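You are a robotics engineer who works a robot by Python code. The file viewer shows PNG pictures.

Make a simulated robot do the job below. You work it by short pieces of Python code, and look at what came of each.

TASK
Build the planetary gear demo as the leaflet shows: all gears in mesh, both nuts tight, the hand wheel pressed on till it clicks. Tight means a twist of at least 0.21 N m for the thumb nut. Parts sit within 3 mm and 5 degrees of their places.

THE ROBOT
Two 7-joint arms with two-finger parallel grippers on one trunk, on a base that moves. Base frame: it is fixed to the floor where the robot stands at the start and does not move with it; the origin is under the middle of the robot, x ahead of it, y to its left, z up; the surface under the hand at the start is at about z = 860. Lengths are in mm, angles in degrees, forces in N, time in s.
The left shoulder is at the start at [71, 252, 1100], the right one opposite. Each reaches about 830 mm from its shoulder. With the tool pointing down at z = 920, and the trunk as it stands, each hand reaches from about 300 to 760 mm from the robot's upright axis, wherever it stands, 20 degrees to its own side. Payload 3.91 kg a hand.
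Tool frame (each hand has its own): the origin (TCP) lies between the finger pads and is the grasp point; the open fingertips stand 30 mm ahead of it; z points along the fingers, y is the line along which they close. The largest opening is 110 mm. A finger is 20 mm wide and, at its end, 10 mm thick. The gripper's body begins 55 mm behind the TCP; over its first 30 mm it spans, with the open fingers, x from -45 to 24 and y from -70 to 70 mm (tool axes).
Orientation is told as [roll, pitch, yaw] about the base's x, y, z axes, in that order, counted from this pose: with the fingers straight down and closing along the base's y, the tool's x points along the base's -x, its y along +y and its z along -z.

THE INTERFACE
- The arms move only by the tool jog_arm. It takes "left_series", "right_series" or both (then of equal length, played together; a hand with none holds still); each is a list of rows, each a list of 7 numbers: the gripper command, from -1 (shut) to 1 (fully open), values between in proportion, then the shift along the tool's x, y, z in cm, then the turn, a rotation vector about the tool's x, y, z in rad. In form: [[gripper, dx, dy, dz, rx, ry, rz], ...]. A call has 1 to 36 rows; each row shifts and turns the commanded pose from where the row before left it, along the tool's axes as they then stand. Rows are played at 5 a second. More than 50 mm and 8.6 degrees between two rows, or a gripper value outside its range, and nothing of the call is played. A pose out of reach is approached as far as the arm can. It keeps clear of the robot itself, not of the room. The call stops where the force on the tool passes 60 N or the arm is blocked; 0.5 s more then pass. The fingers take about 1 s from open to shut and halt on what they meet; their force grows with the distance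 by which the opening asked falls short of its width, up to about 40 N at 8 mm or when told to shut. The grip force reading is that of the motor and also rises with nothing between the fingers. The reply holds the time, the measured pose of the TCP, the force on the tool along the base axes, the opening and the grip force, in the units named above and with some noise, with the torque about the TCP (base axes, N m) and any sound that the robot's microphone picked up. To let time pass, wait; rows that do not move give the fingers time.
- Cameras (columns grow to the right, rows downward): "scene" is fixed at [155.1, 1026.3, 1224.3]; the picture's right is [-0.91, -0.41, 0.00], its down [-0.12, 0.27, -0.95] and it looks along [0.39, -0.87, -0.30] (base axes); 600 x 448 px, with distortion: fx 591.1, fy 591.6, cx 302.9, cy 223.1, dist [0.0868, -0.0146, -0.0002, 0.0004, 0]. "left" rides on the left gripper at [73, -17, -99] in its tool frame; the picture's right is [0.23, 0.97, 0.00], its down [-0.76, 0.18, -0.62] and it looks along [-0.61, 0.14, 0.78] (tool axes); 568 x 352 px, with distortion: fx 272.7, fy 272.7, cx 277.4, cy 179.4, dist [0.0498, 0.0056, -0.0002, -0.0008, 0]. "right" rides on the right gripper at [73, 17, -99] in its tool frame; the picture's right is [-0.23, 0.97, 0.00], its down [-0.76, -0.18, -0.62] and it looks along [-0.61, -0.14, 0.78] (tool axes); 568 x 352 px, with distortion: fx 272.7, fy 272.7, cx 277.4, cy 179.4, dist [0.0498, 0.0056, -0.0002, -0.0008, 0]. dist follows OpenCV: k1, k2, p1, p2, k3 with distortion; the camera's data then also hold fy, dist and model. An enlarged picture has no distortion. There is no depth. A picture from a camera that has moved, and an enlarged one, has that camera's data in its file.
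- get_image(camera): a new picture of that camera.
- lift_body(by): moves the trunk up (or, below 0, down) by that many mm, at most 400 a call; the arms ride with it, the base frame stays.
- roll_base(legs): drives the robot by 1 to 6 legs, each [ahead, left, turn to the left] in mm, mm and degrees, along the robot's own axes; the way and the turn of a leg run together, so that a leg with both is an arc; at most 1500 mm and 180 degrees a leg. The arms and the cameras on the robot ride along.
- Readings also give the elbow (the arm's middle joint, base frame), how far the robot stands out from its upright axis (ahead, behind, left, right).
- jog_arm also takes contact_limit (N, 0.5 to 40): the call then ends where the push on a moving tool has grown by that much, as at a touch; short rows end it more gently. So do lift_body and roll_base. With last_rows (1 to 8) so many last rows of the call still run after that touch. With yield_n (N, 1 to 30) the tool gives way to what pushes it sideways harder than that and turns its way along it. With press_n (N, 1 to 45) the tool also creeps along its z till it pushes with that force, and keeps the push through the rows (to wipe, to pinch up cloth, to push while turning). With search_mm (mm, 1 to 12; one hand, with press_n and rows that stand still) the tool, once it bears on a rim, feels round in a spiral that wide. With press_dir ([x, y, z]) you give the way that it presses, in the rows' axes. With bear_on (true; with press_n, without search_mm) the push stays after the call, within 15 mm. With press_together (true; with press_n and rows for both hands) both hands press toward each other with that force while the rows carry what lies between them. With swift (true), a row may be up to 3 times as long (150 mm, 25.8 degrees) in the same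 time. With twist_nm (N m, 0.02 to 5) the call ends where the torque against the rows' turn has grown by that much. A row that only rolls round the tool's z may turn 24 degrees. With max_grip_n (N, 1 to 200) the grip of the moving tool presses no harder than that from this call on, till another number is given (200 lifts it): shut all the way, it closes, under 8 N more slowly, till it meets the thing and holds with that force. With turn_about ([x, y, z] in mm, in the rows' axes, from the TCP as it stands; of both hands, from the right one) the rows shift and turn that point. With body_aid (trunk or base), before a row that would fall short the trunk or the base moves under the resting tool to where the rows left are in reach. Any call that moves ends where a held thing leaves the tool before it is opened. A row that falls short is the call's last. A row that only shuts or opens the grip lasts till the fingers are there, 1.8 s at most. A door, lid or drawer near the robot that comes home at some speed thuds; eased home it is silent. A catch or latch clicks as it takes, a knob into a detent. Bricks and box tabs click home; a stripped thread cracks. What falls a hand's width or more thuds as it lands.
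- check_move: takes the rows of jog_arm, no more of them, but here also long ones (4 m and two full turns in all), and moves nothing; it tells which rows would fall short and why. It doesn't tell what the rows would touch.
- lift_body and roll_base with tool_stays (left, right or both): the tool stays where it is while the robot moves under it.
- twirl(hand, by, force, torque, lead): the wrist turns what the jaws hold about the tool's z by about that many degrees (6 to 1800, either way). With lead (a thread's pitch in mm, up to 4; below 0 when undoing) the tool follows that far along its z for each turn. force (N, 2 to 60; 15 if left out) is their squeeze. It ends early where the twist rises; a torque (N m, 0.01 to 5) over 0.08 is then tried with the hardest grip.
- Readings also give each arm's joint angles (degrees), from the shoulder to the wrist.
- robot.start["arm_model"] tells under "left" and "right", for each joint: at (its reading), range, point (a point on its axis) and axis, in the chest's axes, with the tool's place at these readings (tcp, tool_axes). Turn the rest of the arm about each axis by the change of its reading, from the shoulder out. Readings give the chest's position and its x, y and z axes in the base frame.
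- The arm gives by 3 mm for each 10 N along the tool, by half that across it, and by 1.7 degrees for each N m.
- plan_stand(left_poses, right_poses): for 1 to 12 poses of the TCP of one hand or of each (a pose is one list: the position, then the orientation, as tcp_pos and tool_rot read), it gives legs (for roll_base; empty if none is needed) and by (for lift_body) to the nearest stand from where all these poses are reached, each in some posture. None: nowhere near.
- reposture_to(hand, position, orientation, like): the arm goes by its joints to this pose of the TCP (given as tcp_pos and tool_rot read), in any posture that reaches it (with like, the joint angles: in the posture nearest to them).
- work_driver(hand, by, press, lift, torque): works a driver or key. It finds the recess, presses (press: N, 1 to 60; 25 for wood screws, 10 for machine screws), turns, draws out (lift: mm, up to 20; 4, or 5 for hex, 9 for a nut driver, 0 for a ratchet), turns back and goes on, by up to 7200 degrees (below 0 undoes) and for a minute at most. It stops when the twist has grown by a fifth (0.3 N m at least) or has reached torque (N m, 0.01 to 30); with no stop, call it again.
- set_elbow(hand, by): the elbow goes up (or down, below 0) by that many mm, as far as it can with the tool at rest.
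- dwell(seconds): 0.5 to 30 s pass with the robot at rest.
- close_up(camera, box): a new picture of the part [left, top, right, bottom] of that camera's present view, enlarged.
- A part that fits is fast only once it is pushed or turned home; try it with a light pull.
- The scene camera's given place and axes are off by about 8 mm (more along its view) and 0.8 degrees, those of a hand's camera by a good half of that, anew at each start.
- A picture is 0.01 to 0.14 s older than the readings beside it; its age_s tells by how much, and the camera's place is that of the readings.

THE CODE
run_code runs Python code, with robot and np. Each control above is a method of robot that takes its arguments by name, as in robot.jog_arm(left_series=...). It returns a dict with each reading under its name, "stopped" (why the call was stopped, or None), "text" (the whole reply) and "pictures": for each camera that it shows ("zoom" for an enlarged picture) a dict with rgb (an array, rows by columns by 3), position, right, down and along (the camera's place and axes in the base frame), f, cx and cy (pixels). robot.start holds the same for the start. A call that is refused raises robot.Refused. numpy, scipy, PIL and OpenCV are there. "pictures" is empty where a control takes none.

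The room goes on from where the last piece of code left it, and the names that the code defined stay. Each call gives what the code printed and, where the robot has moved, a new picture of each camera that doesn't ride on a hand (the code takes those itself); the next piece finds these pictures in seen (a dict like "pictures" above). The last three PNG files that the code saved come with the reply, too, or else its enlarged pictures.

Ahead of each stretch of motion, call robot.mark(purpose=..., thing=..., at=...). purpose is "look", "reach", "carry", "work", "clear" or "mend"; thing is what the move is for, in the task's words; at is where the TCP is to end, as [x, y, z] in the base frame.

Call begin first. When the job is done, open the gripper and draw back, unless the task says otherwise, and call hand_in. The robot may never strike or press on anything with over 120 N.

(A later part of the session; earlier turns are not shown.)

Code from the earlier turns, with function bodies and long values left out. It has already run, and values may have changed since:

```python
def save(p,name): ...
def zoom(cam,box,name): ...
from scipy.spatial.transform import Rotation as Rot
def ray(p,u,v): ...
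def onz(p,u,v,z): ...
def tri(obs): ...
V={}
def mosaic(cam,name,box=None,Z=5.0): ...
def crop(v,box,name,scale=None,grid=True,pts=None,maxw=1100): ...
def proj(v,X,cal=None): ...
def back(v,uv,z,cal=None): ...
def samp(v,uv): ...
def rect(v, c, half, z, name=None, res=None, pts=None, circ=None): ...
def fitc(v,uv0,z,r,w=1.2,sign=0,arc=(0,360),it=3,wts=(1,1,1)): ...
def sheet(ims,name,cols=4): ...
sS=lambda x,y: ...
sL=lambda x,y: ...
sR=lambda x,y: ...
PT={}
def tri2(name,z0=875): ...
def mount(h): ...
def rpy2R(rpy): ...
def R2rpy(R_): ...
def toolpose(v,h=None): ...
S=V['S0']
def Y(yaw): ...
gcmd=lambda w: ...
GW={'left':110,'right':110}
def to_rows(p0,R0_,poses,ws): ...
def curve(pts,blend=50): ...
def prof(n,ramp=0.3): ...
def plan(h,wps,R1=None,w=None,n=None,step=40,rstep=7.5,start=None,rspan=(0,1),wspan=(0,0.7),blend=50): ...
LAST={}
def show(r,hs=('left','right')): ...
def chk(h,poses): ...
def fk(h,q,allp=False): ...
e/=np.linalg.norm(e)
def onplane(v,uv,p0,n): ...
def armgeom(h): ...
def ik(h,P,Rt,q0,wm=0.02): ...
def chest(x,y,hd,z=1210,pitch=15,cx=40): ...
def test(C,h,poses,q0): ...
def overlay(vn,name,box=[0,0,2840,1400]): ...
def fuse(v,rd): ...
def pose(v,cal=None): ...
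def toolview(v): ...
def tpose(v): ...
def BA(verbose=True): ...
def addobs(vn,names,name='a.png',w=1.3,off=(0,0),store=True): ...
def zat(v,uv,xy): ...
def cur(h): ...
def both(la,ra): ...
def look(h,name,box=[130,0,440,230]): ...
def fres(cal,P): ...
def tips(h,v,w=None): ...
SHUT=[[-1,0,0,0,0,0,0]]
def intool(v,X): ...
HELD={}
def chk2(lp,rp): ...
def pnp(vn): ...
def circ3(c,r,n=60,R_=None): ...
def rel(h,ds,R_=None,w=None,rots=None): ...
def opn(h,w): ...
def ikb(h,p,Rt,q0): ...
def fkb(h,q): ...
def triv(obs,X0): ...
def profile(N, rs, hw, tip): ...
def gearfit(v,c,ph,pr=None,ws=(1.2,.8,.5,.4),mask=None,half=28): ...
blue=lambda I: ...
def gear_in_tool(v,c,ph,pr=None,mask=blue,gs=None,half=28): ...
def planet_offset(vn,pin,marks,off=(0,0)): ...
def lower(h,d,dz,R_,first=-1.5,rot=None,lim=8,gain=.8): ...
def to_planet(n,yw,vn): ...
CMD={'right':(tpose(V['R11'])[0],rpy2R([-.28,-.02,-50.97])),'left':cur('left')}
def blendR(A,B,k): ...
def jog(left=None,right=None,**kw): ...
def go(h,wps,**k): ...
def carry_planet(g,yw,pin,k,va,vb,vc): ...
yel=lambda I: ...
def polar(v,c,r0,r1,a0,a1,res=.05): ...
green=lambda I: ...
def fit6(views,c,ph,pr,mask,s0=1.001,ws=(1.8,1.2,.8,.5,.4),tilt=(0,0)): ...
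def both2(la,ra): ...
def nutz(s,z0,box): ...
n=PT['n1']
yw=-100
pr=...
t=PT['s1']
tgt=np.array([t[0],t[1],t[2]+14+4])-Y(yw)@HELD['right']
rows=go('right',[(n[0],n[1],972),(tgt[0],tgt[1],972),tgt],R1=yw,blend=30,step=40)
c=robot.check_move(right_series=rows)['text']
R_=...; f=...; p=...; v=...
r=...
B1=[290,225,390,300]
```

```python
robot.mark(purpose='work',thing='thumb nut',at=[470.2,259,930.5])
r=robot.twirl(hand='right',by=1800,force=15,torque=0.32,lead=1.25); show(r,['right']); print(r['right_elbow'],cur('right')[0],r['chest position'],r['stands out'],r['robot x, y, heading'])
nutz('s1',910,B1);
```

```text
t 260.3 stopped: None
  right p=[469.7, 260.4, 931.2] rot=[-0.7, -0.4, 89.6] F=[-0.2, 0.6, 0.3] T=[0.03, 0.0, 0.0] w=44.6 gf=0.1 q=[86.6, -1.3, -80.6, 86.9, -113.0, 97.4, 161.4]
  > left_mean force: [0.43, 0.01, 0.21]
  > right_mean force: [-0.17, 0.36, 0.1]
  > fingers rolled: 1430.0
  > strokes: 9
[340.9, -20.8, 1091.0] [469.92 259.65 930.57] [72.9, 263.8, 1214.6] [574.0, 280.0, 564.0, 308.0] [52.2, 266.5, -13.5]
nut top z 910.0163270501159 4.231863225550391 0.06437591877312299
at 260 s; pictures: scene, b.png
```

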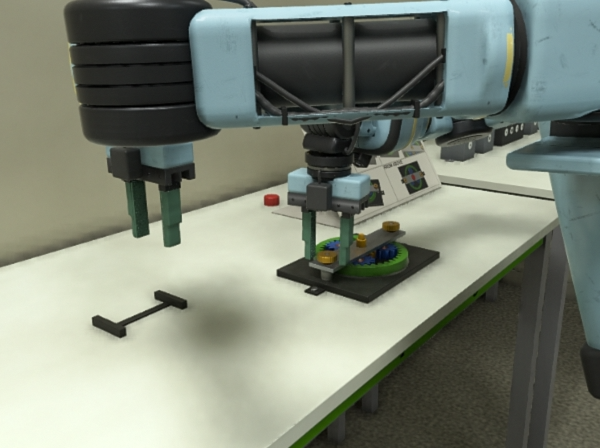

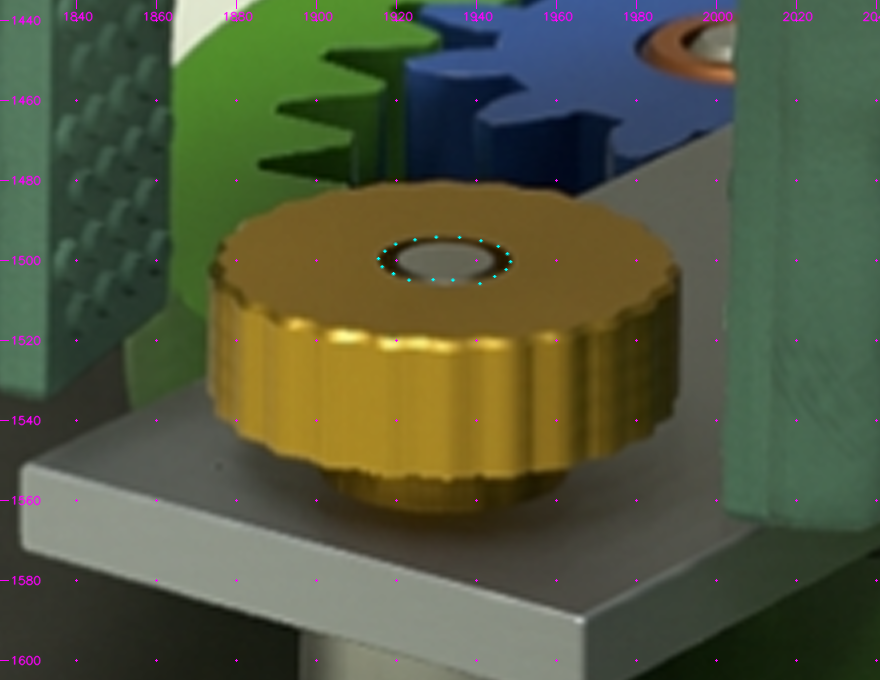

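```python
r=robot.twirl(hand='right',by=180,force=15,torque=0.32,lead=1.25); show(r,['right']); print(r['right_elbow'],cur('right')[0])
nutz('s1',910,B1);
```

```text
t 272.5 stopped: None
  right p=[469.8, 260.3, 931.0] rot=[-0.4, -0.3, 89.6] F=[0.0, -0.1, 0.0] T=[-0.01, 0.01, 0.02] w=44.3 gf=0.0 q=[86.7, -1.4, -80.8, 86.6, -112.7, 97.3, 161.3]
  > left_mean force: [-0.02, 0.17, 0.27]
  > right_mean force: [0.3, 0.17, 0.29]
  > fingers rolled: 180.0
  > strokes: 2
[340.7, -22.5, 1088.1] [470.03 259.37 930.84]
nut top z 909.9743852069496 4.252426858032075 0.07989309954440182
at 273 s; pictures: scene, b.png
```

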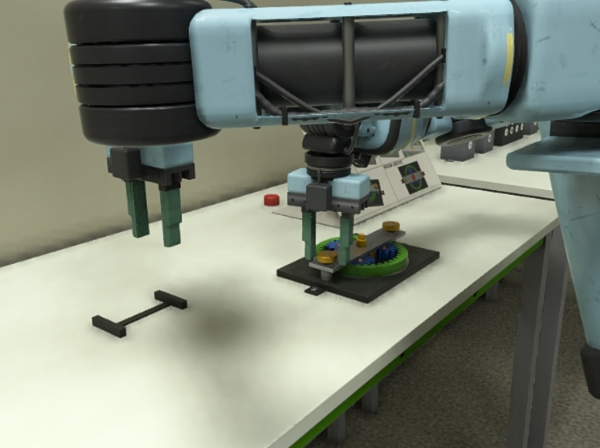

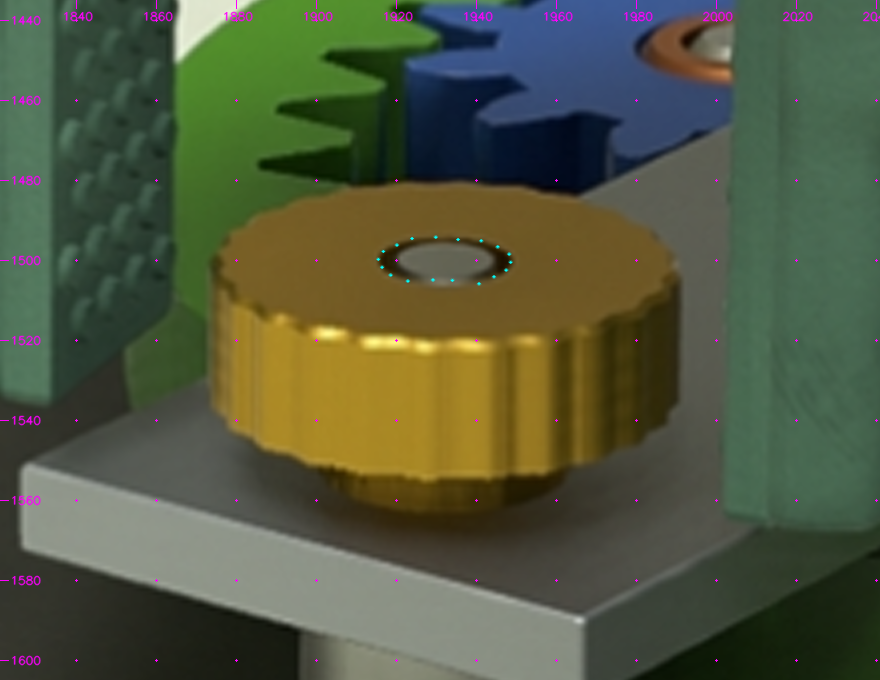

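```python
CMD['right']=cur('right'); GW['right']=44.3; p,R_=CMD['right']
rows=go('right',[(PT['s1'][0],PT['s1'][1],930.3)],R1=170,w=38,rstep=8)
r=jog(right=rows+SHUT,max_grip_n=200)
r=jog(right=[[-1,0,0,0,0,0,float(np.radians(2.5))]]*20,twist_nm=0.3)
nutz('s1',910,B1);
```

```text
t 275.9 stopped: None
  right p=[470.5, 259.8, 929.3] rot=[-0.2, 0.2, 170.2] F=[-1.5, -2.9, 1.3] T=[0.04, -0.01, 0.02] w=28.6 gf=39.8 q=[92.8, -0.9, -87.7, 86.4, -105.9, 91.3, 82.9]
  > right joints allow a turn about the tool's z of: [100.0, -250.0]
   track err [-0.33  0.23 -0.82] [ 0.19 -0.22  0.21]
t 278.2 stopped: stopped in row 6 (right hand): the torque grew by the amount asked; the commanded pose is now the measured one
  right p=[470.9, 259.9, 929.2] rot=[0.0, 0.3, 156.6] F=[0.2, 1.2, 1.3] T=[0.1, -0.01, -0.1] w=28.1 gf=39.7 q=[92.0, -1.1, -86.8, 86.1, -106.7, 92.4, 96.1]
  > right joints allow a turn about the tool's z of: [90.0, -270.0]
  > stopped in row 6 (right hand): the torque grew by the amount asked; the commanded pose is now the measured one
nut top z 909.9854497165168 4.184554090784776 0.08635528961188887
at 278 s; pictures: scene, b.png
```

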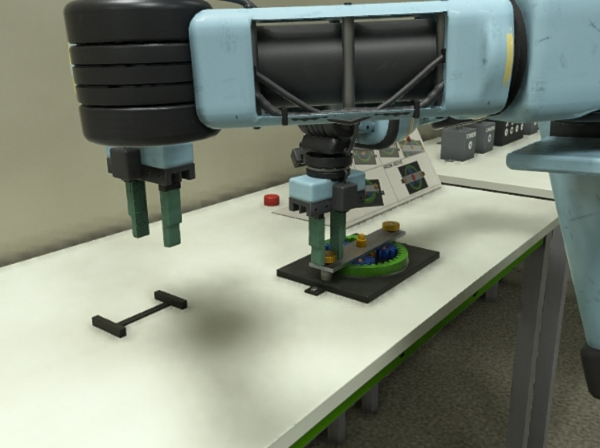

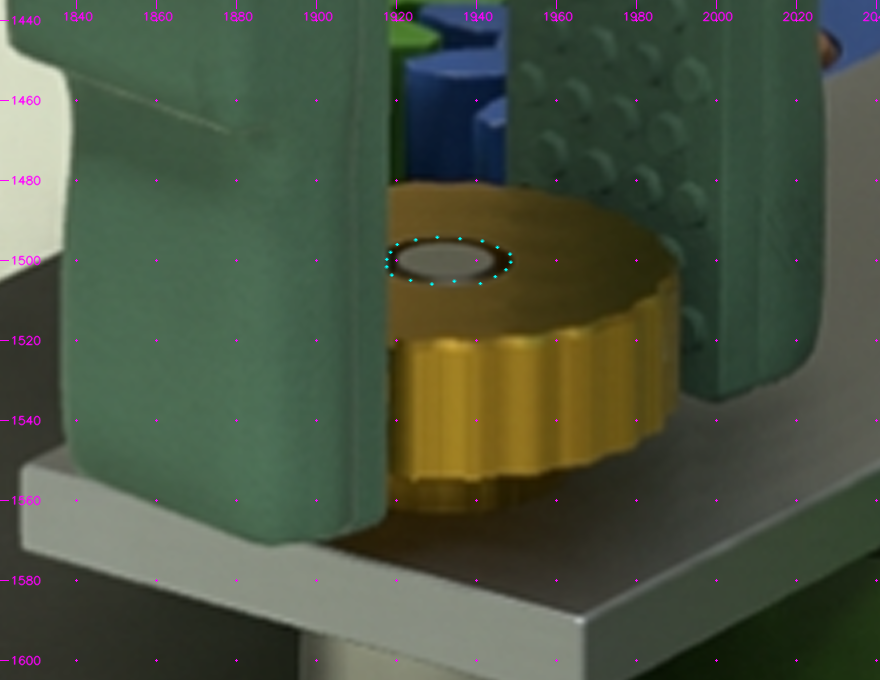

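```python
S8=mosaic('scene','S8',[240,70,345,235],Z=5.9)
crop(S,[1530,1120,1700,1270],'a.png',scale=6.)
crop(S,[1450,800,2100,1400],'b.png')
crop(V['L1'],[650,850,950,1250],'c.png');
print('gusset foot',back(S,(1768,1211),861),'foot corner',back(S,(1603,1257),861))
eb=np.array([-e[1],e[0],0]); es=-e; print(eb,es)
def bs(X): d=np.array(X)-PT['lf']; return np.array([d@eb,d@es,X[2]])
print(bs(back(S,(1768,1211),861)),bs(back(S,(1603,1257),861)),bs(onplane(S,(1677,517),PT['lf'],e)))
```

```text
gusset foot [ 694.77 -126.71  861.  ] foot corner [724.01 -47.1  861.  ]
[ 0.97 -0.24  0.  ] [0.24 0.97 0.  ]
[180.12 -82.65 861.  ] [189.5    1.63 861.  ] [ 150.62   -0.   1125.5 ]
at 278 s; pictures: a.png, b.png, c.png
```

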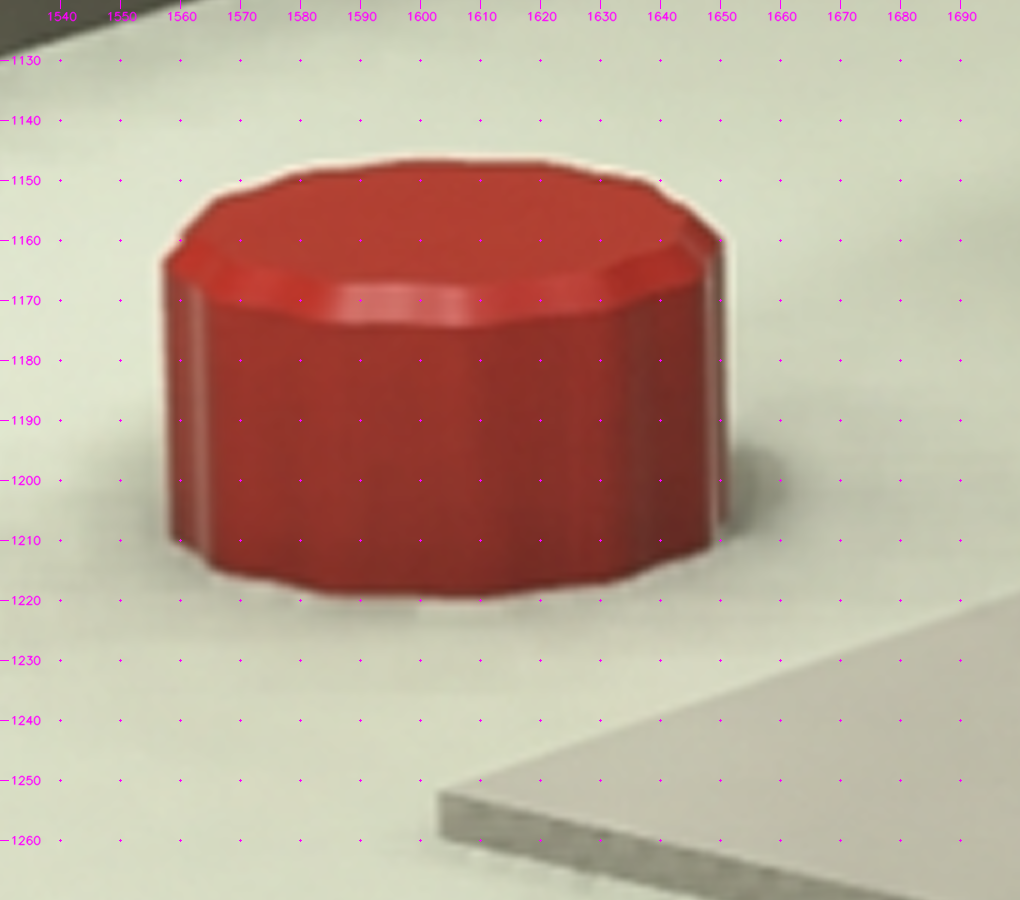

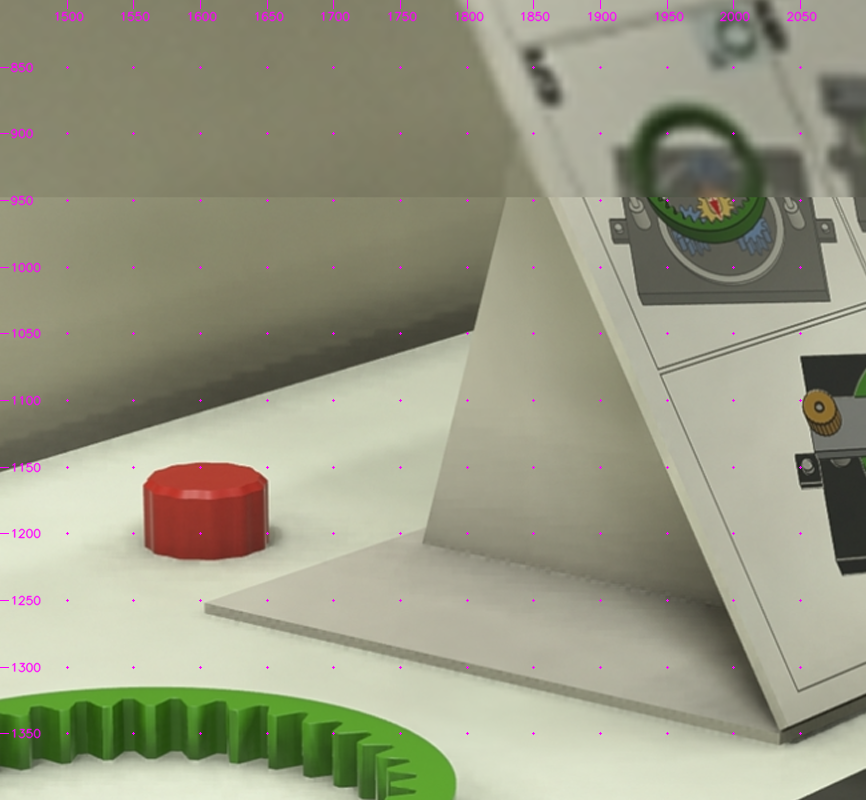

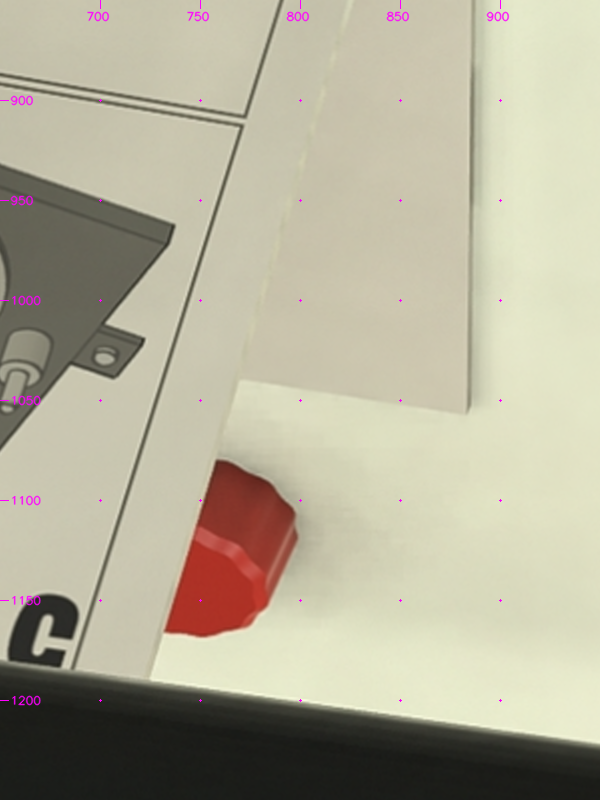

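```python
W=back(S,(1604.7,1208),858.9); Wtop=zat(S,(1603,1157),W); print(W,Wtop,bs(W),94/S['f']*((W-pose(S)[0])@pose(S)[1][:,2]))
def fromb(b,s,z): X=PT['lf']+eb*b+es*s; X[2]=z; return X
LP_=[fromb(151*u+dd,s,862+264*u) for u in np.linspace(0,1,30) for s in np.linspace(0,-420,40) for dd in (0,4)]
LP_+=[fromb(151*u+(180-60*u/0.8-151*u)*w,-84,862+264*u) for u in np.linspace(0,.8,24) for w in np.linspace(0,1,15)]
LP_=np.array(LP_)
def Rtilt(yaw,a): return Y(yaw)@Rot.from_euler('y',a,degrees=True).as_matrix()
def segd(P,a,b):
    t=np.clip((P-a)@(b-a)/((b-a)@(b-a)),0,1); return np.linalg.norm(P-a-t[:,None]*(b-a),axis=1).min()
def clear(h,q,C):
    P,Rt,pts=fk(h,q,True); P=C[0]+C[1]@P; Rt=C[1]@Rt; pts=C[0]+pts@C[1].T
    L=(LP_-P)@Rt; bx=np.linalg.norm(np.maximum(0,np.maximum([-45,-70,-100]-L,L-[30,70,-55])),axis=1).min()
    return dict(up=segd(LP_,pts[1],pts[3])-65,fore=segd(LP_,pts[3],pts[5])-55,wrist=segd(LP_,pts[5],P-Rt[:,2]*100)-50,body=bx,cam=np.linalg.norm(L-[85,-17,-110],axis=1).min()-35)
def chest2(x,y,hd): return chest(x,y,hd,1214,18.4,21)
ql=np.array(LAST['left_joint angles'])
for st in [(52,266,-60),(52,266,-75),(45,200,-60),(45,200,-70),(35,160,-60),(25,120,-55),(25,120,-45)]:
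    C=chest2(*st); print(st,'edge dist',(284-st[0])*.971-(210-st[1])*.239,'shoulder',C[0]+C[1]@[20,252,0])
    for yaw,a in [(76,25),(76,35)]:
        Rt=Rtilt(yaw,a); tcp=W+[0,0,9]-Rt[:,2]*28
        q,er,mg=ik('left',C[1].T@(tcp-C[0]),C[1].T@Rt,ql,0.1); print('   ',yaw,a,np.round(q),'err %.0f'%er,{k:round(v) for k,v in clear('left',q,C).items()},np.round(C[0]+C[1]@fk('left',q,True)[2][3]))
    for yaw in [76,45,15]:
        Rt=Rtilt(yaw,30); tcp=np.array([448,166,917])-Rt[:,2]*28
        q,er,mg=ik('left',C[1].T@(tcp-C[0]),C[1].T@Rt,ql,0.1); print('    place',yaw,np.round(q),'err %.0f'%er)
print(R2rpy(Rtilt(76,30)),Rtilt(76,30)[:,2])
Rt=Rtilt(76,30); tcp=W+[0,0,9]-Rt[:,2]*28
print(robot.plan_stand(left_poses=[[*tcp,*R2rpy(Rt)],[*(np.array([448,166,917])-Rt[:,2]*28),*R2rpy(Rt)]])['text'])
zoom('scene',[400,130,600,448],'a.png');
```

```text
[ 757.16 -112.4   858.9 ] 879.1185252359298 [237.29 -53.86 858.9 ] 36.04792314365594
(52, 266, -60) edge dist 238.656 shoulder [ 290.23  357.38 1207.69]
    76 25 [ 91.  34. -75.  28. -79.  65. -58.] err 0 {'up': 185, 'fore': 33, 'wrist': 59, 'body': 41, 'cam': 83} [ 572.  198. 1127.]
    76 35 [ 86.  40. -70.  35. -73.  59. -62.] err 0 {'up': 210, 'fore': 66, 'wrist': 82, 'body': 55, 'cam': 89} [ 585.  233. 1112.]
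    place 76 [ 101.   99. -111.  144. -110.   42.    1.] err 22
    place 45 [ 37.  99. -47. 139. -86.  40. -40.] err 0
    place 15 [ 50.  87. -51. 130. -76.  65. -71.] err 0
(52, 266, -75) edge dist 238.656 shoulder [ 305.76  292.61 1207.69]
    76 25 [ 77.  67. -69.  59. -78.  58. -46.] err 0 {'up': 212, 'fore': 44, 'wrist': 59, 'body': 41, 'cam': 83} [ 627.  236. 1137.]
    76 35 [ 71.  71. -66.  61. -65.  50. -55.] err 0 {'up': 234, 'fore': 72, 'wrist': 82, 'body': 55, 'cam': 89} [ 630.  260. 1134.]
    place 76 [  82.  124. -109.  144.  -93.   24.  -25.] err 43
    place 45 [ 35. 123. -71. 144. -53.  12. -77.] err 7
    place 15 [ 52. 114. -73. 138. -64.  41. -86.] err 0
(45, 200, -60) edge dist 229.679 shoulder [ 283.23  291.38 1207.69]
    76 25 [ 86.  50. -75.  51. -80.  63. -51.] err 0 {'up': 199, 'fore': 39, 'wrist': 59, 'body': 41, 'cam': 83} [ 599.  220. 1127.]
    76 35 [ 80.  54. -68.  53. -72.  57. -58.] err 0 {'up': 220, 'fore': 69, 'wrist': 82, 'body': 55, 'cam': 89} [ 600.  245. 1112.]
    place 76 [  94.  115. -110.  144.  -95.   37.  -25.] err 28
    place 45 [ 48. 112. -68. 142. -75.  32. -59.] err 0
    place 15 [ 39. 104. -52. 134. -67.  52. -86.] err 0
(45, 200, -70) edge dist 229.679 shoulder [ 295.48  248.62 1207.69]
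    76 25 [ 76.  69. -68.  65. -78.  59. -47.] err 0 {'up': 210, 'fore': 43, 'wrist': 59, 'body': 41, 'cam': 83} [ 622.  232. 1139.]
    76 35 [ 67.  72. -62.  66. -66.  51. -57.] err 0 {'up': 230, 'fore': 71, 'wrist': 82, 'body': 55, 'cam': 89} [ 621.  254. 1133.]
    place 76 [  38.  126.  -89.  144.   46.    8. -168.] err 36
    place 45 [  35.  126.  -77.  144.  -36.   14. -104.] err 3
    place 15 [ 55. 118. -78. 139. -63.  43. -95.] err 0
(35, 160, -60) edge dist 229.829 shoulder [ 273.23  251.38 1207.69]
    76 25 [ 84.  57. -73.  56. -79.  62. -52.] err 0 {'up': 198, 'fore': 39, 'wrist': 59, 'body': 41, 'cam': 83} [ 596.  217. 1129.]
    76 35 [ 77.  59. -66.  57. -70.  57. -60.] err 0 {'up': 216, 'fore': 68, 'wrist': 82, 'body': 55, 'cam': 89} [ 594.  240. 1116.]
    place 76 [  26.  125.  -71.  144.   40.    5. -160.] err 22
    place 45 [ 51. 118. -77. 141. -65.  30. -76.] err 0
    place 15 [ 50. 110. -66. 135. -64.  51. -95.] err 0
(25, 120, -55) edge dist 229.979 shoulder [ 254.36  231.79 1207.69]
    76 25 [ 86.  53. -75.  52. -78.  64. -57.] err 0 {'up': 188, 'fore': 34, 'wrist': 59, 'body': 41, 'cam': 83} [ 577.  202. 1128.]
    76 35 [ 79.  55. -68.  53. -69.  60. -65.] err 0 {'up': 204, 'fore': 64, 'wrist': 82, 'body': 55, 'cam': 89} [ 575.  222. 1114.]
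    place 76 [ 34. 125. -74. 144. -44.   6. -79.] err 7
    place 45 [ 54. 117. -77. 137. -62.  36. -83.] err 0
    place 15 [  49.  108.  -64.  132.  -63.   56. -101.] err 0
(25, 120, -45) edge dist 229.979 shoulder [ 231.46  269.92 1207.69]
    76 25 [ 92.  28. -77.  26. -77.  69. -69.] err 0 {'up': 162, 'fore': 19, 'wrist': 59, 'body': 41, 'cam': 83} [ 535.  155. 1128.]
    76 35 [ 88.  32. -72.  29. -70.  66. -75.] err 0 {'up': 177, 'fore': 51, 'wrist': 82, 'body': 55, 'cam': 89} [ 539.  180. 1114.]
    place 76 [ 45. 110. -64. 143. -92.  27. -28.] err 0
    place 45 [ 42. 102. -53. 133. -69.  47. -71.] err 0
    place 15 [ 45.  89. -46. 126. -71.  73. -91.] err 0
[-0. 30. 76.] [-0.12 -0.49 -0.87]
legs: [[75.0, -300.0, 0.0], [0.0, 0.0, -30.0]]
by: -100.0
at 278 s; pictures: scene, a.png
```

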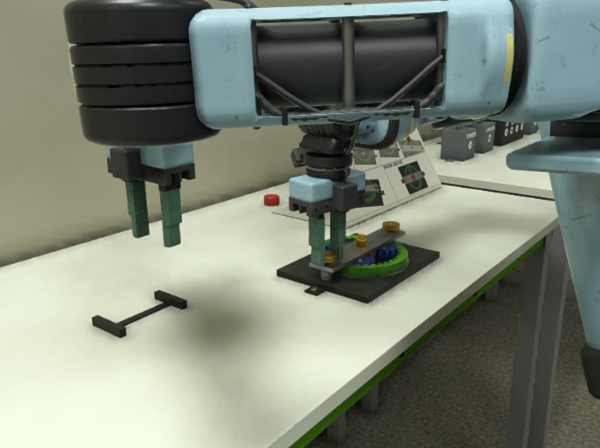

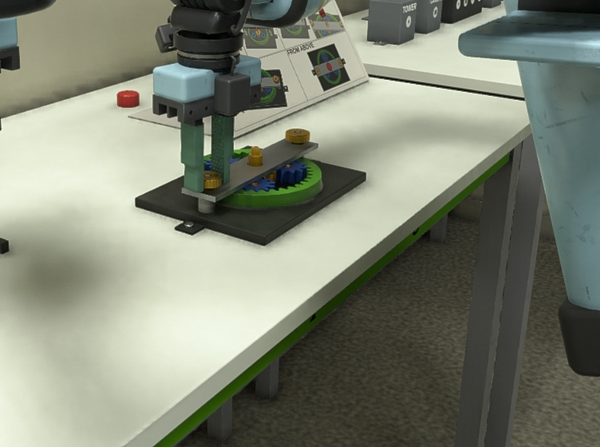

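```python
p=CMD['right'][0]; RW=Rtilt(76.2,30)
robot.mark(purpose='clear',thing='thumb nut',at=[390,120,1030])
r=jog(right=opn('right',42))
lr_,rr_=both2(dict(wps=[(690,280,985)],R1=RW,w=52),dict(wps=[(p[0],p[1],990),(390,120,1030)],blend=35,step=36))
c=robot.check_move(left_series=lr_,right_series=rr_)['text']; print(c)
if c.startswith('every'):
    r=jog(lr_,rr_); print(r['left_elbow'],r['right_elbow'])
    zoom('scene',[300,205,420,295],'b.png')
    ap=RW[:,2]*[1,1,0]; ap/=np.linalg.norm(ap); wt=W+[0,0,7.8]+3*ap-30*RW[:,2]; print(wt)
    robot.mark(purpose='reach',thing='hand wheel',at=wt.tolist())
    r=robot.roll_base(legs=[[0,0,-50]],tool_stays='left'); show(r); print(r['robot x, y, heading'],r['left_elbow'],r['right_elbow'],r['chest position'])
    CH=(np.array(r['chest position']),np.array(r['chest axes']).T); CMD={h:cur(h) for h in ['left','right']}
    v=look('left','L9',[100,0,568,260]); crop(v,[0,0,2840,1400],'a.png',maxw=1300,pts=[proj(v,W+[0,0,20])])
```

```text
t 278.8 stopped: None
  right p=[470.8, 259.9, 929.2] rot=[0.0, 0.2, 157.1] F=[0.3, -0.3, -0.3] T=[-0.01, 0.02, 0.02] w=42.1 gf=0.0 q=[92.0, -1.1, -86.8, 86.1, -106.7, 92.4, 95.6]
  > left_mean force: [-0.01, -0.23, 0.11]
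  > right_mean force: [-0.2, -0.08, 0.13]
  > right joints allow a turn about the tool's z of: [90.0, -270.0]
   track err [-0.58  0.25 -0.48] [0.07 0.08 0.48]
every row is in reach
t 280.9 stopped: None
  left p=[689.7, 281.8, 985.7] rot=[0.1, 30.1, 76.5] F=[-0.3, -0.7, -0.4] T=[-0.05, -0.02, 0.02] w=50.7 gf=0.1 q=[96.4, 29.6, -77.5, 61.9, -75.8, 75.8, -62.0]
  right p=[389.9, 118.0, 1031.5] rot=[-0.1, 0.2, 157.2] F=[0.8, -0.4, 0.2] T=[0.0, 0.01, 0.04] w=42.1 gf=0.0 q=[100.5, 25.7, -79.5, 120.0, -92.8, 99.7, 102.6]
  > left joints allow a turn about the tool's z of: [110.0, -240.0]
  > right joints allow a turn about the tool's z of: [70.0, -270.0]
   track err [ 0.06  1.44 -0.14] [-0.04  0.11  0.2 ]
   track err [-0.38 -1.48  1.31] [0.1  0.01 0.5 ]
[475.7, 571.1, 1155.8] [307.6, -175.2, 1170.7]
[ 760.03 -100.75  892.68]
t 288.1 stopped: None
  left p=[689.7, 289.3, 986.4] rot=[-0.3, 30.1, 76.8] F=[0.2, -0.2, 0.0] T=[-0.01, 0.01, -0.01] w=50.7 gf=0.0 q=[83.7, 118.0, -87.7, 108.9, -55.9, 51.2, -65.2]
  right p=[159.4, -85.0, 1031.6] rot=[0.1, 0.1, 107.9] F=[-0.3, 0.1, -0.6] T=[-0.02, 0.01, 0.0] w=42.1 gf=0.0 q=[100.5, 25.6, -79.5, 119.8, -92.7, 99.7, 102.5]
[52.2, 264.5, -63.1] [517.5, 592.5, 1260.9] [-115.1, -209.6, 1169.8] [62.5, 249.8, 1214.4]
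at 288 s; pictures: scene, b.png, a.png
```

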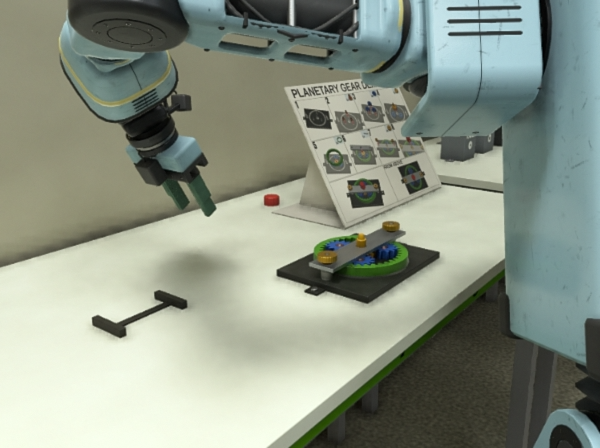

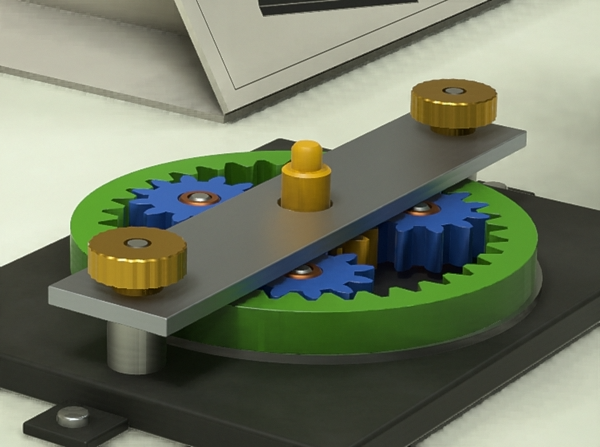

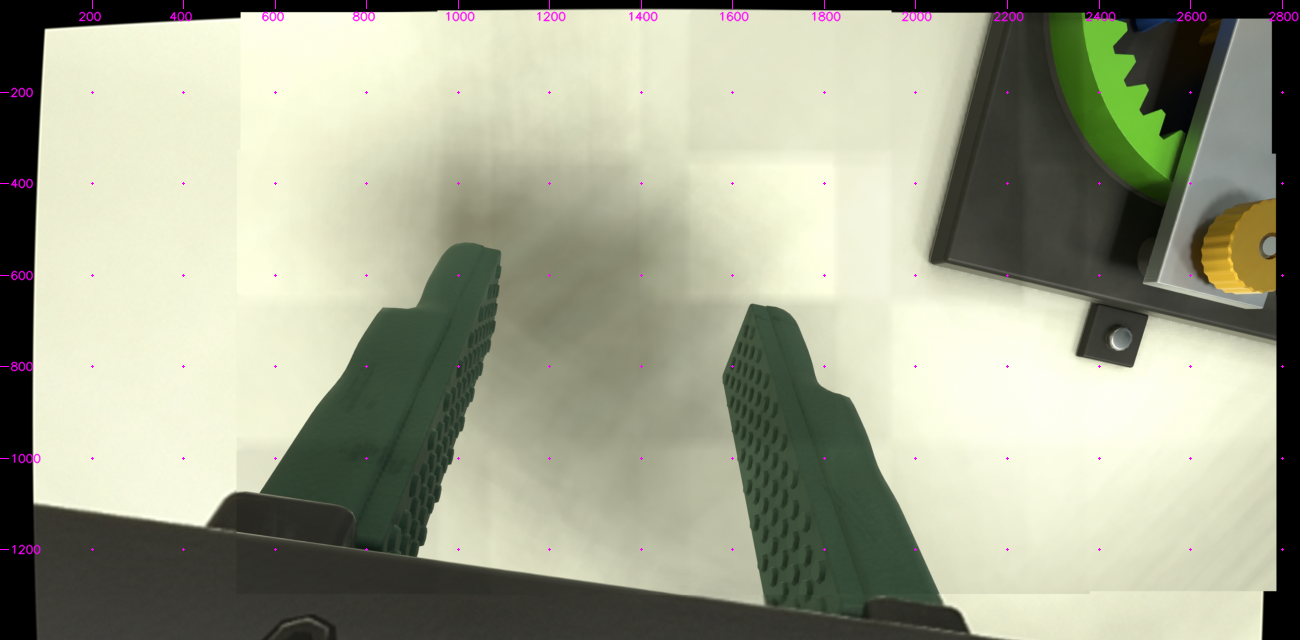

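```python
def simrows(h,rows,q=None,start=None,pr=True):
    q=np.array(LAST[h+'_joint angles']) if q is None else q.copy(); p,R_=CMD[h] if start is None else start
    for i,row in enumerate(rows):
        for k in range(4):
            p=p+R_@np.array(row[1:4])*2.5; R_=R_@Rot.from_rotvec(np.array(row[4:])/4).as_matrix()
            for it in range(2):
                P,Rt,_=fkb(h,q); J=[]
                for j in range(7):
                    dq=np.zeros(7);dq[j]=.1; P2,R2,_=fkb(h,q+dq); J.append(np.r_[P2-P,300*Rot.from_matrix(R2@Rt.T).as_rotvec()]*10)
                q=q+np.linalg.pinv(np.array(J).T)@np.r_[p-P,300*Rot.from_matrix(R_@Rt.T).as_rotvec()]
        if pr: print(i,np.round(p),np.round(q),np.round(fkb(h,q)[2][3]),{k:round(v) for k,v in clear(h,q,CH).items()})
    return q,(p,R_)
pre=wt-RW[:,2]*34; print(pre,bs(pre))
rows=go('left',[fromb(240,130,960),wt-RW[:,2]*65,pre],R1=RW,w=52,step=36,blend=60)
print(robot.check_move(left_series=rows)['text']); q,st=simrows('left',rows)
print(chk('left',[(fromb(240,130,960),RW),(pre,RW),(wt,RW),(pre,RW),(fromb(240,130,975),RW),((465,172,975),Rtilt(16,30)),((465,172,940),Rtilt(16,30))]))
```

```text
[764.08 -84.24 922.13] [237.28 -24.85 922.13]
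every row is in reach
0 [693. 284. 985.] [ 84. 117. -87. 108. -56.  51. -65.] [ 520.  589. 1262.] {'up': 467, 'fore': 363, 'wrist': 318, 'body': 318, 'cam': 266}
1 [701. 269. 983.] [ 83. 114. -86. 107. -57.  51. -63.] [ 532.  579. 1256.] {'up': 467, 'fore': 348, 'wrist': 304, 'body': 304, 'cam': 252}
2 [713. 245. 980.] [ 83. 110. -84. 104. -58.  52. -61.] [ 549.  562. 1248.] {'up': 467, 'fore': 326, 'wrist': 283, 'body': 284, 'cam': 230}
3 [728. 216. 977.] [ 82. 104. -82.  99. -60.  53. -58.] [ 568.  540. 1235.] {'up': 466, 'fore': 299, 'wrist': 258, 'body': 259, 'cam': 204}
4 [743. 184. 973.] [ 83.  98. -80.  94. -62.  54. -56.] [ 585.  514. 1221.] {'up': 460, 'fore': 271, 'wrist': 233, 'body': 232, 'cam': 179}
5 [759. 153. 970.] [ 83.  92. -79.  88. -64.  56. -55.] [ 600.  485. 1207.] {'up': 447, 'fore': 245, 'wrist': 210, 'body': 205, 'cam': 156}
6 [775. 122. 966.] [ 84.  86. -78.  81. -65.  59. -55.] [ 612.  454. 1193.] {'up': 426, 'fore': 221, 'wrist': 189, 'body': 181, 'cam': 137}
7 [788.  89. 963.] [ 86.  80. -77.  74. -67.  61. -55.] [ 621.  420. 1180.] {'up': 398, 'fore': 198, 'wrist': 170, 'body': 157, 'cam': 121}
8 [794.  55. 959.] [ 87.  74. -77.  68. -69.  62. -54.] [ 625.  386. 1171.] {'up': 365, 'fore': 171, 'wrist': 148, 'body': 132, 'cam': 105}
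9 [791.  20. 956.] [ 89.  68. -77.  64. -71.  62. -53.] [ 627.  354. 1164.] {'up': 333, 'fore': 141, 'wrist': 125, 'body': 106, 'cam': 88}
10 [782. -14. 953.] [ 90.  63. -77.  61. -72.  62. -51.] [ 625.  326. 1159.] {'up': 304, 'fore': 110, 'wrist': 101, 'body': 82, 'cam': 75}
11 [774. -46. 949.] [ 91.  58. -78.  57. -73.  62. -50.] [ 621.  298. 1155.] {'up': 276, 'fore': 83, 'wrist': 81, 'body': 62, 'cam': 72}
12 [767. -70. 940.] [ 91.  54. -78.  52. -74.  61. -50.] [ 616.  273. 1149.] {'up': 252, 'fore': 64, 'wrist': 67, 'body': 54, 'cam': 75}
13 [765. -81. 927.] [ 90.  51. -78.  49. -74.  61. -51.] [ 611.  259. 1143.] {'up': 238, 'fore': 58, 'wrist': 65, 'body': 59, 'cam': 81}
14 [764. -84. 922.] [ 90.  50. -78.  48. -74.  60. -52.] [ 609.  255. 1140.] {'up': 234, 'fore': 57, 'wrist': 65, 'body': 61, 'cam': 84}
every row is in reach
at 288 s; pictures: scene
```

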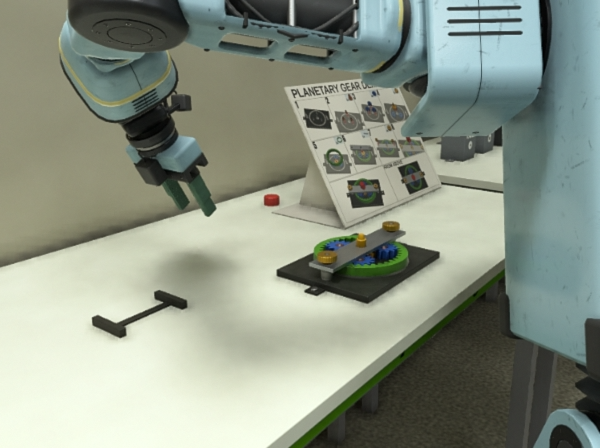

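```python
r=jog(left=rows); print(r['left_elbow'],clear('left',np.array(r['left_joint angles']),CH))
v=look('left','L10',[170,30,400,220]); p,R_=tpose(v); print(p,R2rpy(R_))
f=fitc(v,proj(v,W+[0,0,18]),876.9,17.7,w=3,it=5); print(f['c'],f['r'],f['mad'])
sheet([rect(v,f['c'],30,876.9,pts=f['P'][::2]),crop(v,[850,150,2000,1100],None,scale=.6)],'a.png')
zoom('scene',[190,60,400,230],'b.png');
```

```text
t 291.6 stopped: None
  left p=[763.9, -84.1, 922.3] rot=[0.1, 30.2, 76.4] F=[0.7, 0.2, 0.3] T=[0.02, -0.02, -0.02] w=50.7 gf=0.0 q=[89.1, 50.0, -76.0, 47.6, -74.9, 60.8, -51.8]
  > left joints allow a turn about the tool's z of: [120.0, -230.0]
   track err [ 0.02  0.14 -0.  ] [-0.06  0.13  0.15]
[607.7, 254.7, 1137.5] {'up': np.float64(233.1382200751338), 'fore': np.float64(58.44932600017184), 'wrist': np.float64(65.93589392835234), 'body': np.float64(62.19883799212638), 'cam': np.float64(85.09851422075582)}
[764.11 -84.1  922.12] [ 0.13 30.09 76.41]
[ 757.5  -113.19  876.9 ] 17.704295157495693 0.28219347030216646
at 292 s; pictures: scene, a.png, b.png
```

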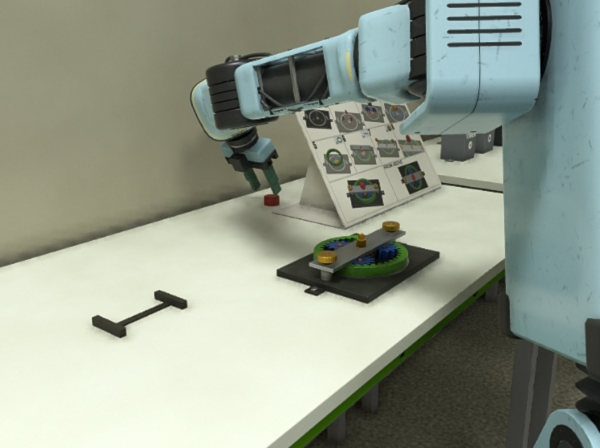

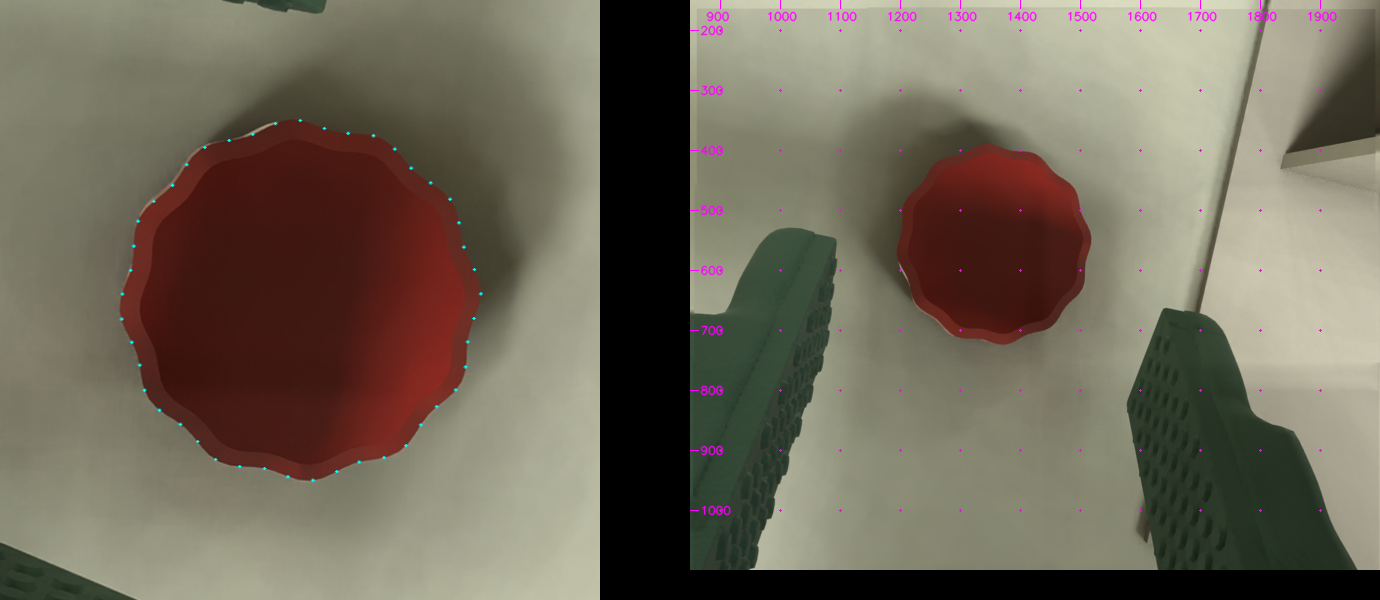

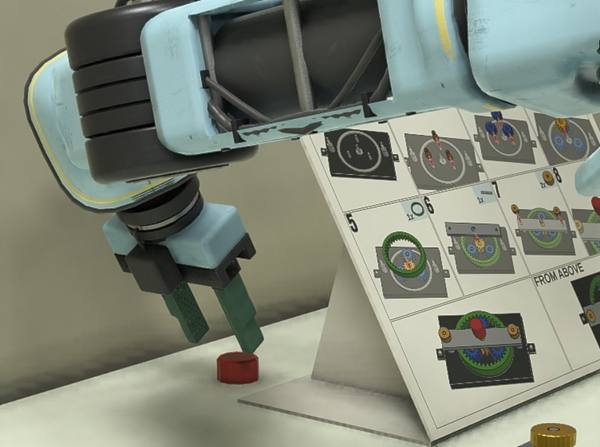

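```python
W[:2]=f['c'][:2]; wt=W+[0,0,8.2]+3*ap-30*RW[:,2]
r=jog(left=go('left',[wt],R1=Rtilt(76.6,30),w=47,step=12)+SHUT,max_grip_n=200)
v=look('left','L11',[190,60,380,220]); p,R_=tpose(v); print(p,R2rpy(R_))
f=fitc(v,proj(v,W+[0,0,18]),876.9,17.7,w=2,it=5); print(f['c'],f['r'],f['mad'],intool(v,f['c']))
sheet([rect(v,f['c'],30,876.9,pts=f['P'][::2]),crop(v,[850,150,2000,1100],None,scale=.6)],'a.png')
zoom('scene',[225,160,315,227],'b.png');
```

```text
t 293.6 stopped: None
  left p=[760.0, -100.9, 893.5] rot=[0.2, 30.1, 76.9] F=[-0.4, 0.0, 0.8] T=[0.0, 0.0, -0.02] w=34.8 gf=40.0 q=[87.4, 44.4, -75.5, 39.8, -74.3, 59.1, -55.2]
  > left joints allow a turn about the tool's z of: [110.0, -230.0]
   track err [-0.44  0.39  0.33] [-0.07  0.19  0.2 ]
[ 759.92 -101.15  893.41] [ 0.2  30.12 76.9 ]
[ 756.84 -113.19  876.9 ] 17.82574259028545 0.22485807444943617 [ 2.46  0.21 20.51]
at 294 s; pictures: scene, a.png, b.png
```

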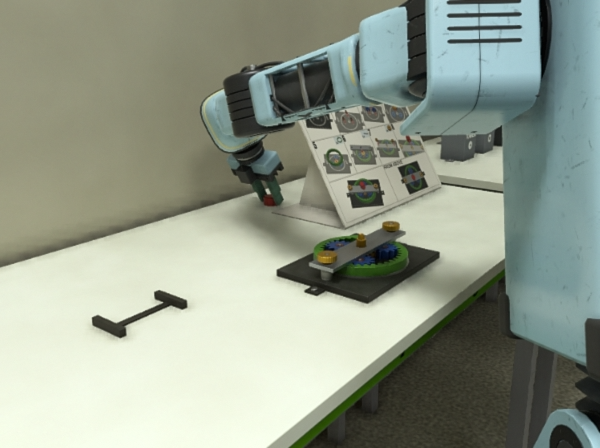

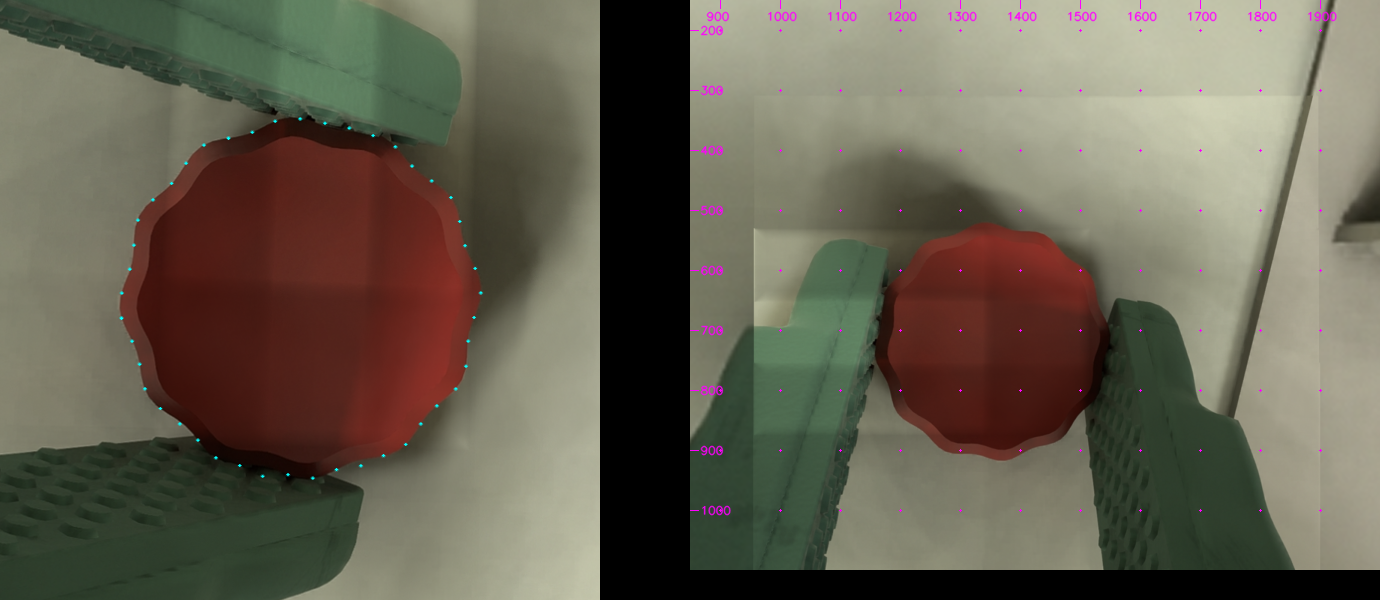

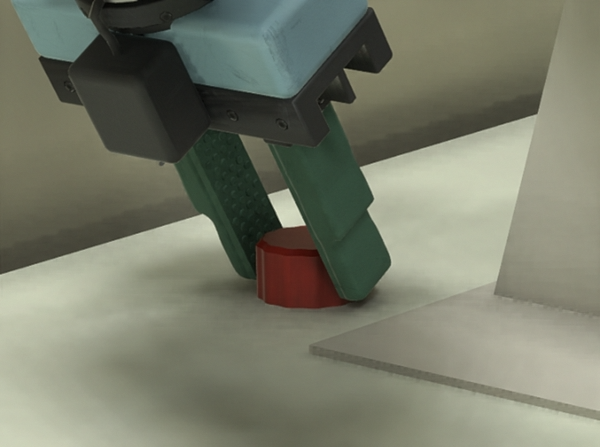

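```python
HELD['left']=intool(v,f['c']); Rg=R_.copy(); AX=Rg.T@[0,0,-1.]
RPl=Rot.from_euler('z',-57,degrees=True).as_matrix()@blendR(CMD['left'][1],Rg,.5)
t=PT['pc']; tgt=np.array([t[0],t[1],916.1+18+4.5])-RPl@HELD['left']; print(tgt,R2rpy(RPl))
rows=go('left',[wt-RW[:,2]*60,fromb(235,130,975),tgt+[0,0,24],tgt],R1=RPl,step=36,blend=50,rspan=(.3,.93))
c=robot.check_move(left_series=rows)['text']; print(c); q,st=simrows('left',rows)
```

```text
[459.96 170.59 955.12] [ 0.12 30.07 19.78]
every row is in reach
0 [761. -99. 897.] [ 88.  45. -76.  41. -75.  59. -54.] [ 598.  232. 1126.] {'up': 211, 'fore': 52, 'wrist': 67, 'body': 47, 'cam': 87}
1 [762. -93. 909.] [ 88.  48. -76.  45. -75.  60. -53.] [ 603.  243. 1131.] {'up': 221, 'fore': 55, 'wrist': 65, 'body': 55, 'cam': 91}
2 [765. -81. 927.] [ 89.  51. -76.  49. -75.  61. -51.] [ 611.  260. 1140.] {'up': 238, 'fore': 59, 'wrist': 66, 'body': 60, 'cam': 82}
3 [770. -59. 943.] [ 90.  56. -76.  54. -75.  62. -49.] [ 618.  285. 1148.] {'up': 263, 'fore': 73, 'wrist': 73, 'body': 57, 'cam': 74}
4 [777. -29. 954.] [ 89.  61. -75.  60. -74.  63. -49.] [ 624.  314. 1155.] {'up': 293, 'fore': 96, 'wrist': 89, 'body': 70, 'cam': 71}
5 [785.   4. 962.] [ 89.  66. -75.  64. -73.  63. -50.] [ 626.  344. 1161.] {'up': 323, 'fore': 125, 'wrist': 109, 'body': 90, 'cam': 78}
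6 [790.  38. 969.] [ 88.  71. -74.  67. -71.  64. -53.] [ 626.  373. 1168.] {'up': 352, 'fore': 156, 'wrist': 132, 'body': 116, 'cam': 92}
7 [777.  69. 974.] [ 86.  77. -74.  72. -68.  66. -58.] [ 624.  402. 1176.] {'up': 382, 'fore': 177, 'wrist': 147, 'body': 140, 'cam': 95}
8 [746.  85. 976.] [ 85.  81. -74.  81. -66.  66. -61.] [ 619.  426. 1183.] {'up': 404, 'fore': 178, 'wrist': 144, 'body': 148, 'cam': 85}
9 [712.  97. 976.] [ 84.  84. -75.  88. -65.  65. -63.] [ 615.  445. 1190.] {'up': 419, 'fore': 175, 'wrist': 140, 'body': 143, 'cam': 81}
10 [679. 109. 976.] [ 83.  87. -75.  95. -65.  65. -65.] [ 610.  460. 1196.] {'up': 431, 'fore': 175, 'wrist': 138, 'body': 130, 'cam': 86}
11 [646. 120. 977.] [ 82.  90. -76. 102. -64.  65. -67.] [ 605.  473. 1202.] {'up': 440, 'fore': 176, 'wrist': 140, 'body': 115, 'cam': 98}
12 [612. 132. 977.] [ 82.  92. -76. 109. -65.  64. -68.] [ 600.  484. 1207.] {'up': 446, 'fore': 179, 'wrist': 144, 'body': 110, 'cam': 118}
13 [579. 143. 978.] [ 81.  94. -76. 115. -65.  64. -70.] [ 596.  493. 1212.] {'up': 451, 'fore': 184, 'wrist': 152, 'body': 114, 'cam': 141}
14 [546. 155. 978.] [ 81.  96. -77. 121. -66.  64. -71.] [ 593.  500. 1216.] {'up': 454, 'fore': 190, 'wrist': 163, 'body': 129, 'cam': 167}
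15 [515. 166. 979.] [ 81.  96. -77. 126. -67.  65. -72.] [ 591.  504. 1218.] {'up': 456, 'fore': 198, 'wrist': 175, 'body': 145, 'cam': 193}
16 [489. 174. 978.] [ 80.  97. -78. 131. -68.  64. -72.] [ 590.  505. 1219.] {'up': 457, 'fore': 206, 'wrist': 187, 'body': 155, 'cam': 216}
17 [469. 181. 972.] [ 79.  97. -79. 134. -71.  62. -70.] [ 588.  508. 1220.] {'up': 458, 'fore': 215, 'wrist': 197, 'body': 163, 'cam': 229}
18 [465. 182. 960.] [ 78.  97. -80. 134. -72.  60. -70.] [ 590.  506. 1218.] {'up': 457, 'fore': 214, 'wrist': 196, 'body': 162, 'cam': 227}
19 [465. 182. 955.] [ 78.  97. -81. 134. -73.  59. -70.] [ 590.  504. 1217.] {'up': 456, 'fore': 213, 'wrist': 194, 'body': 161, 'cam': 225}
at 294 s; pictures: scene
```

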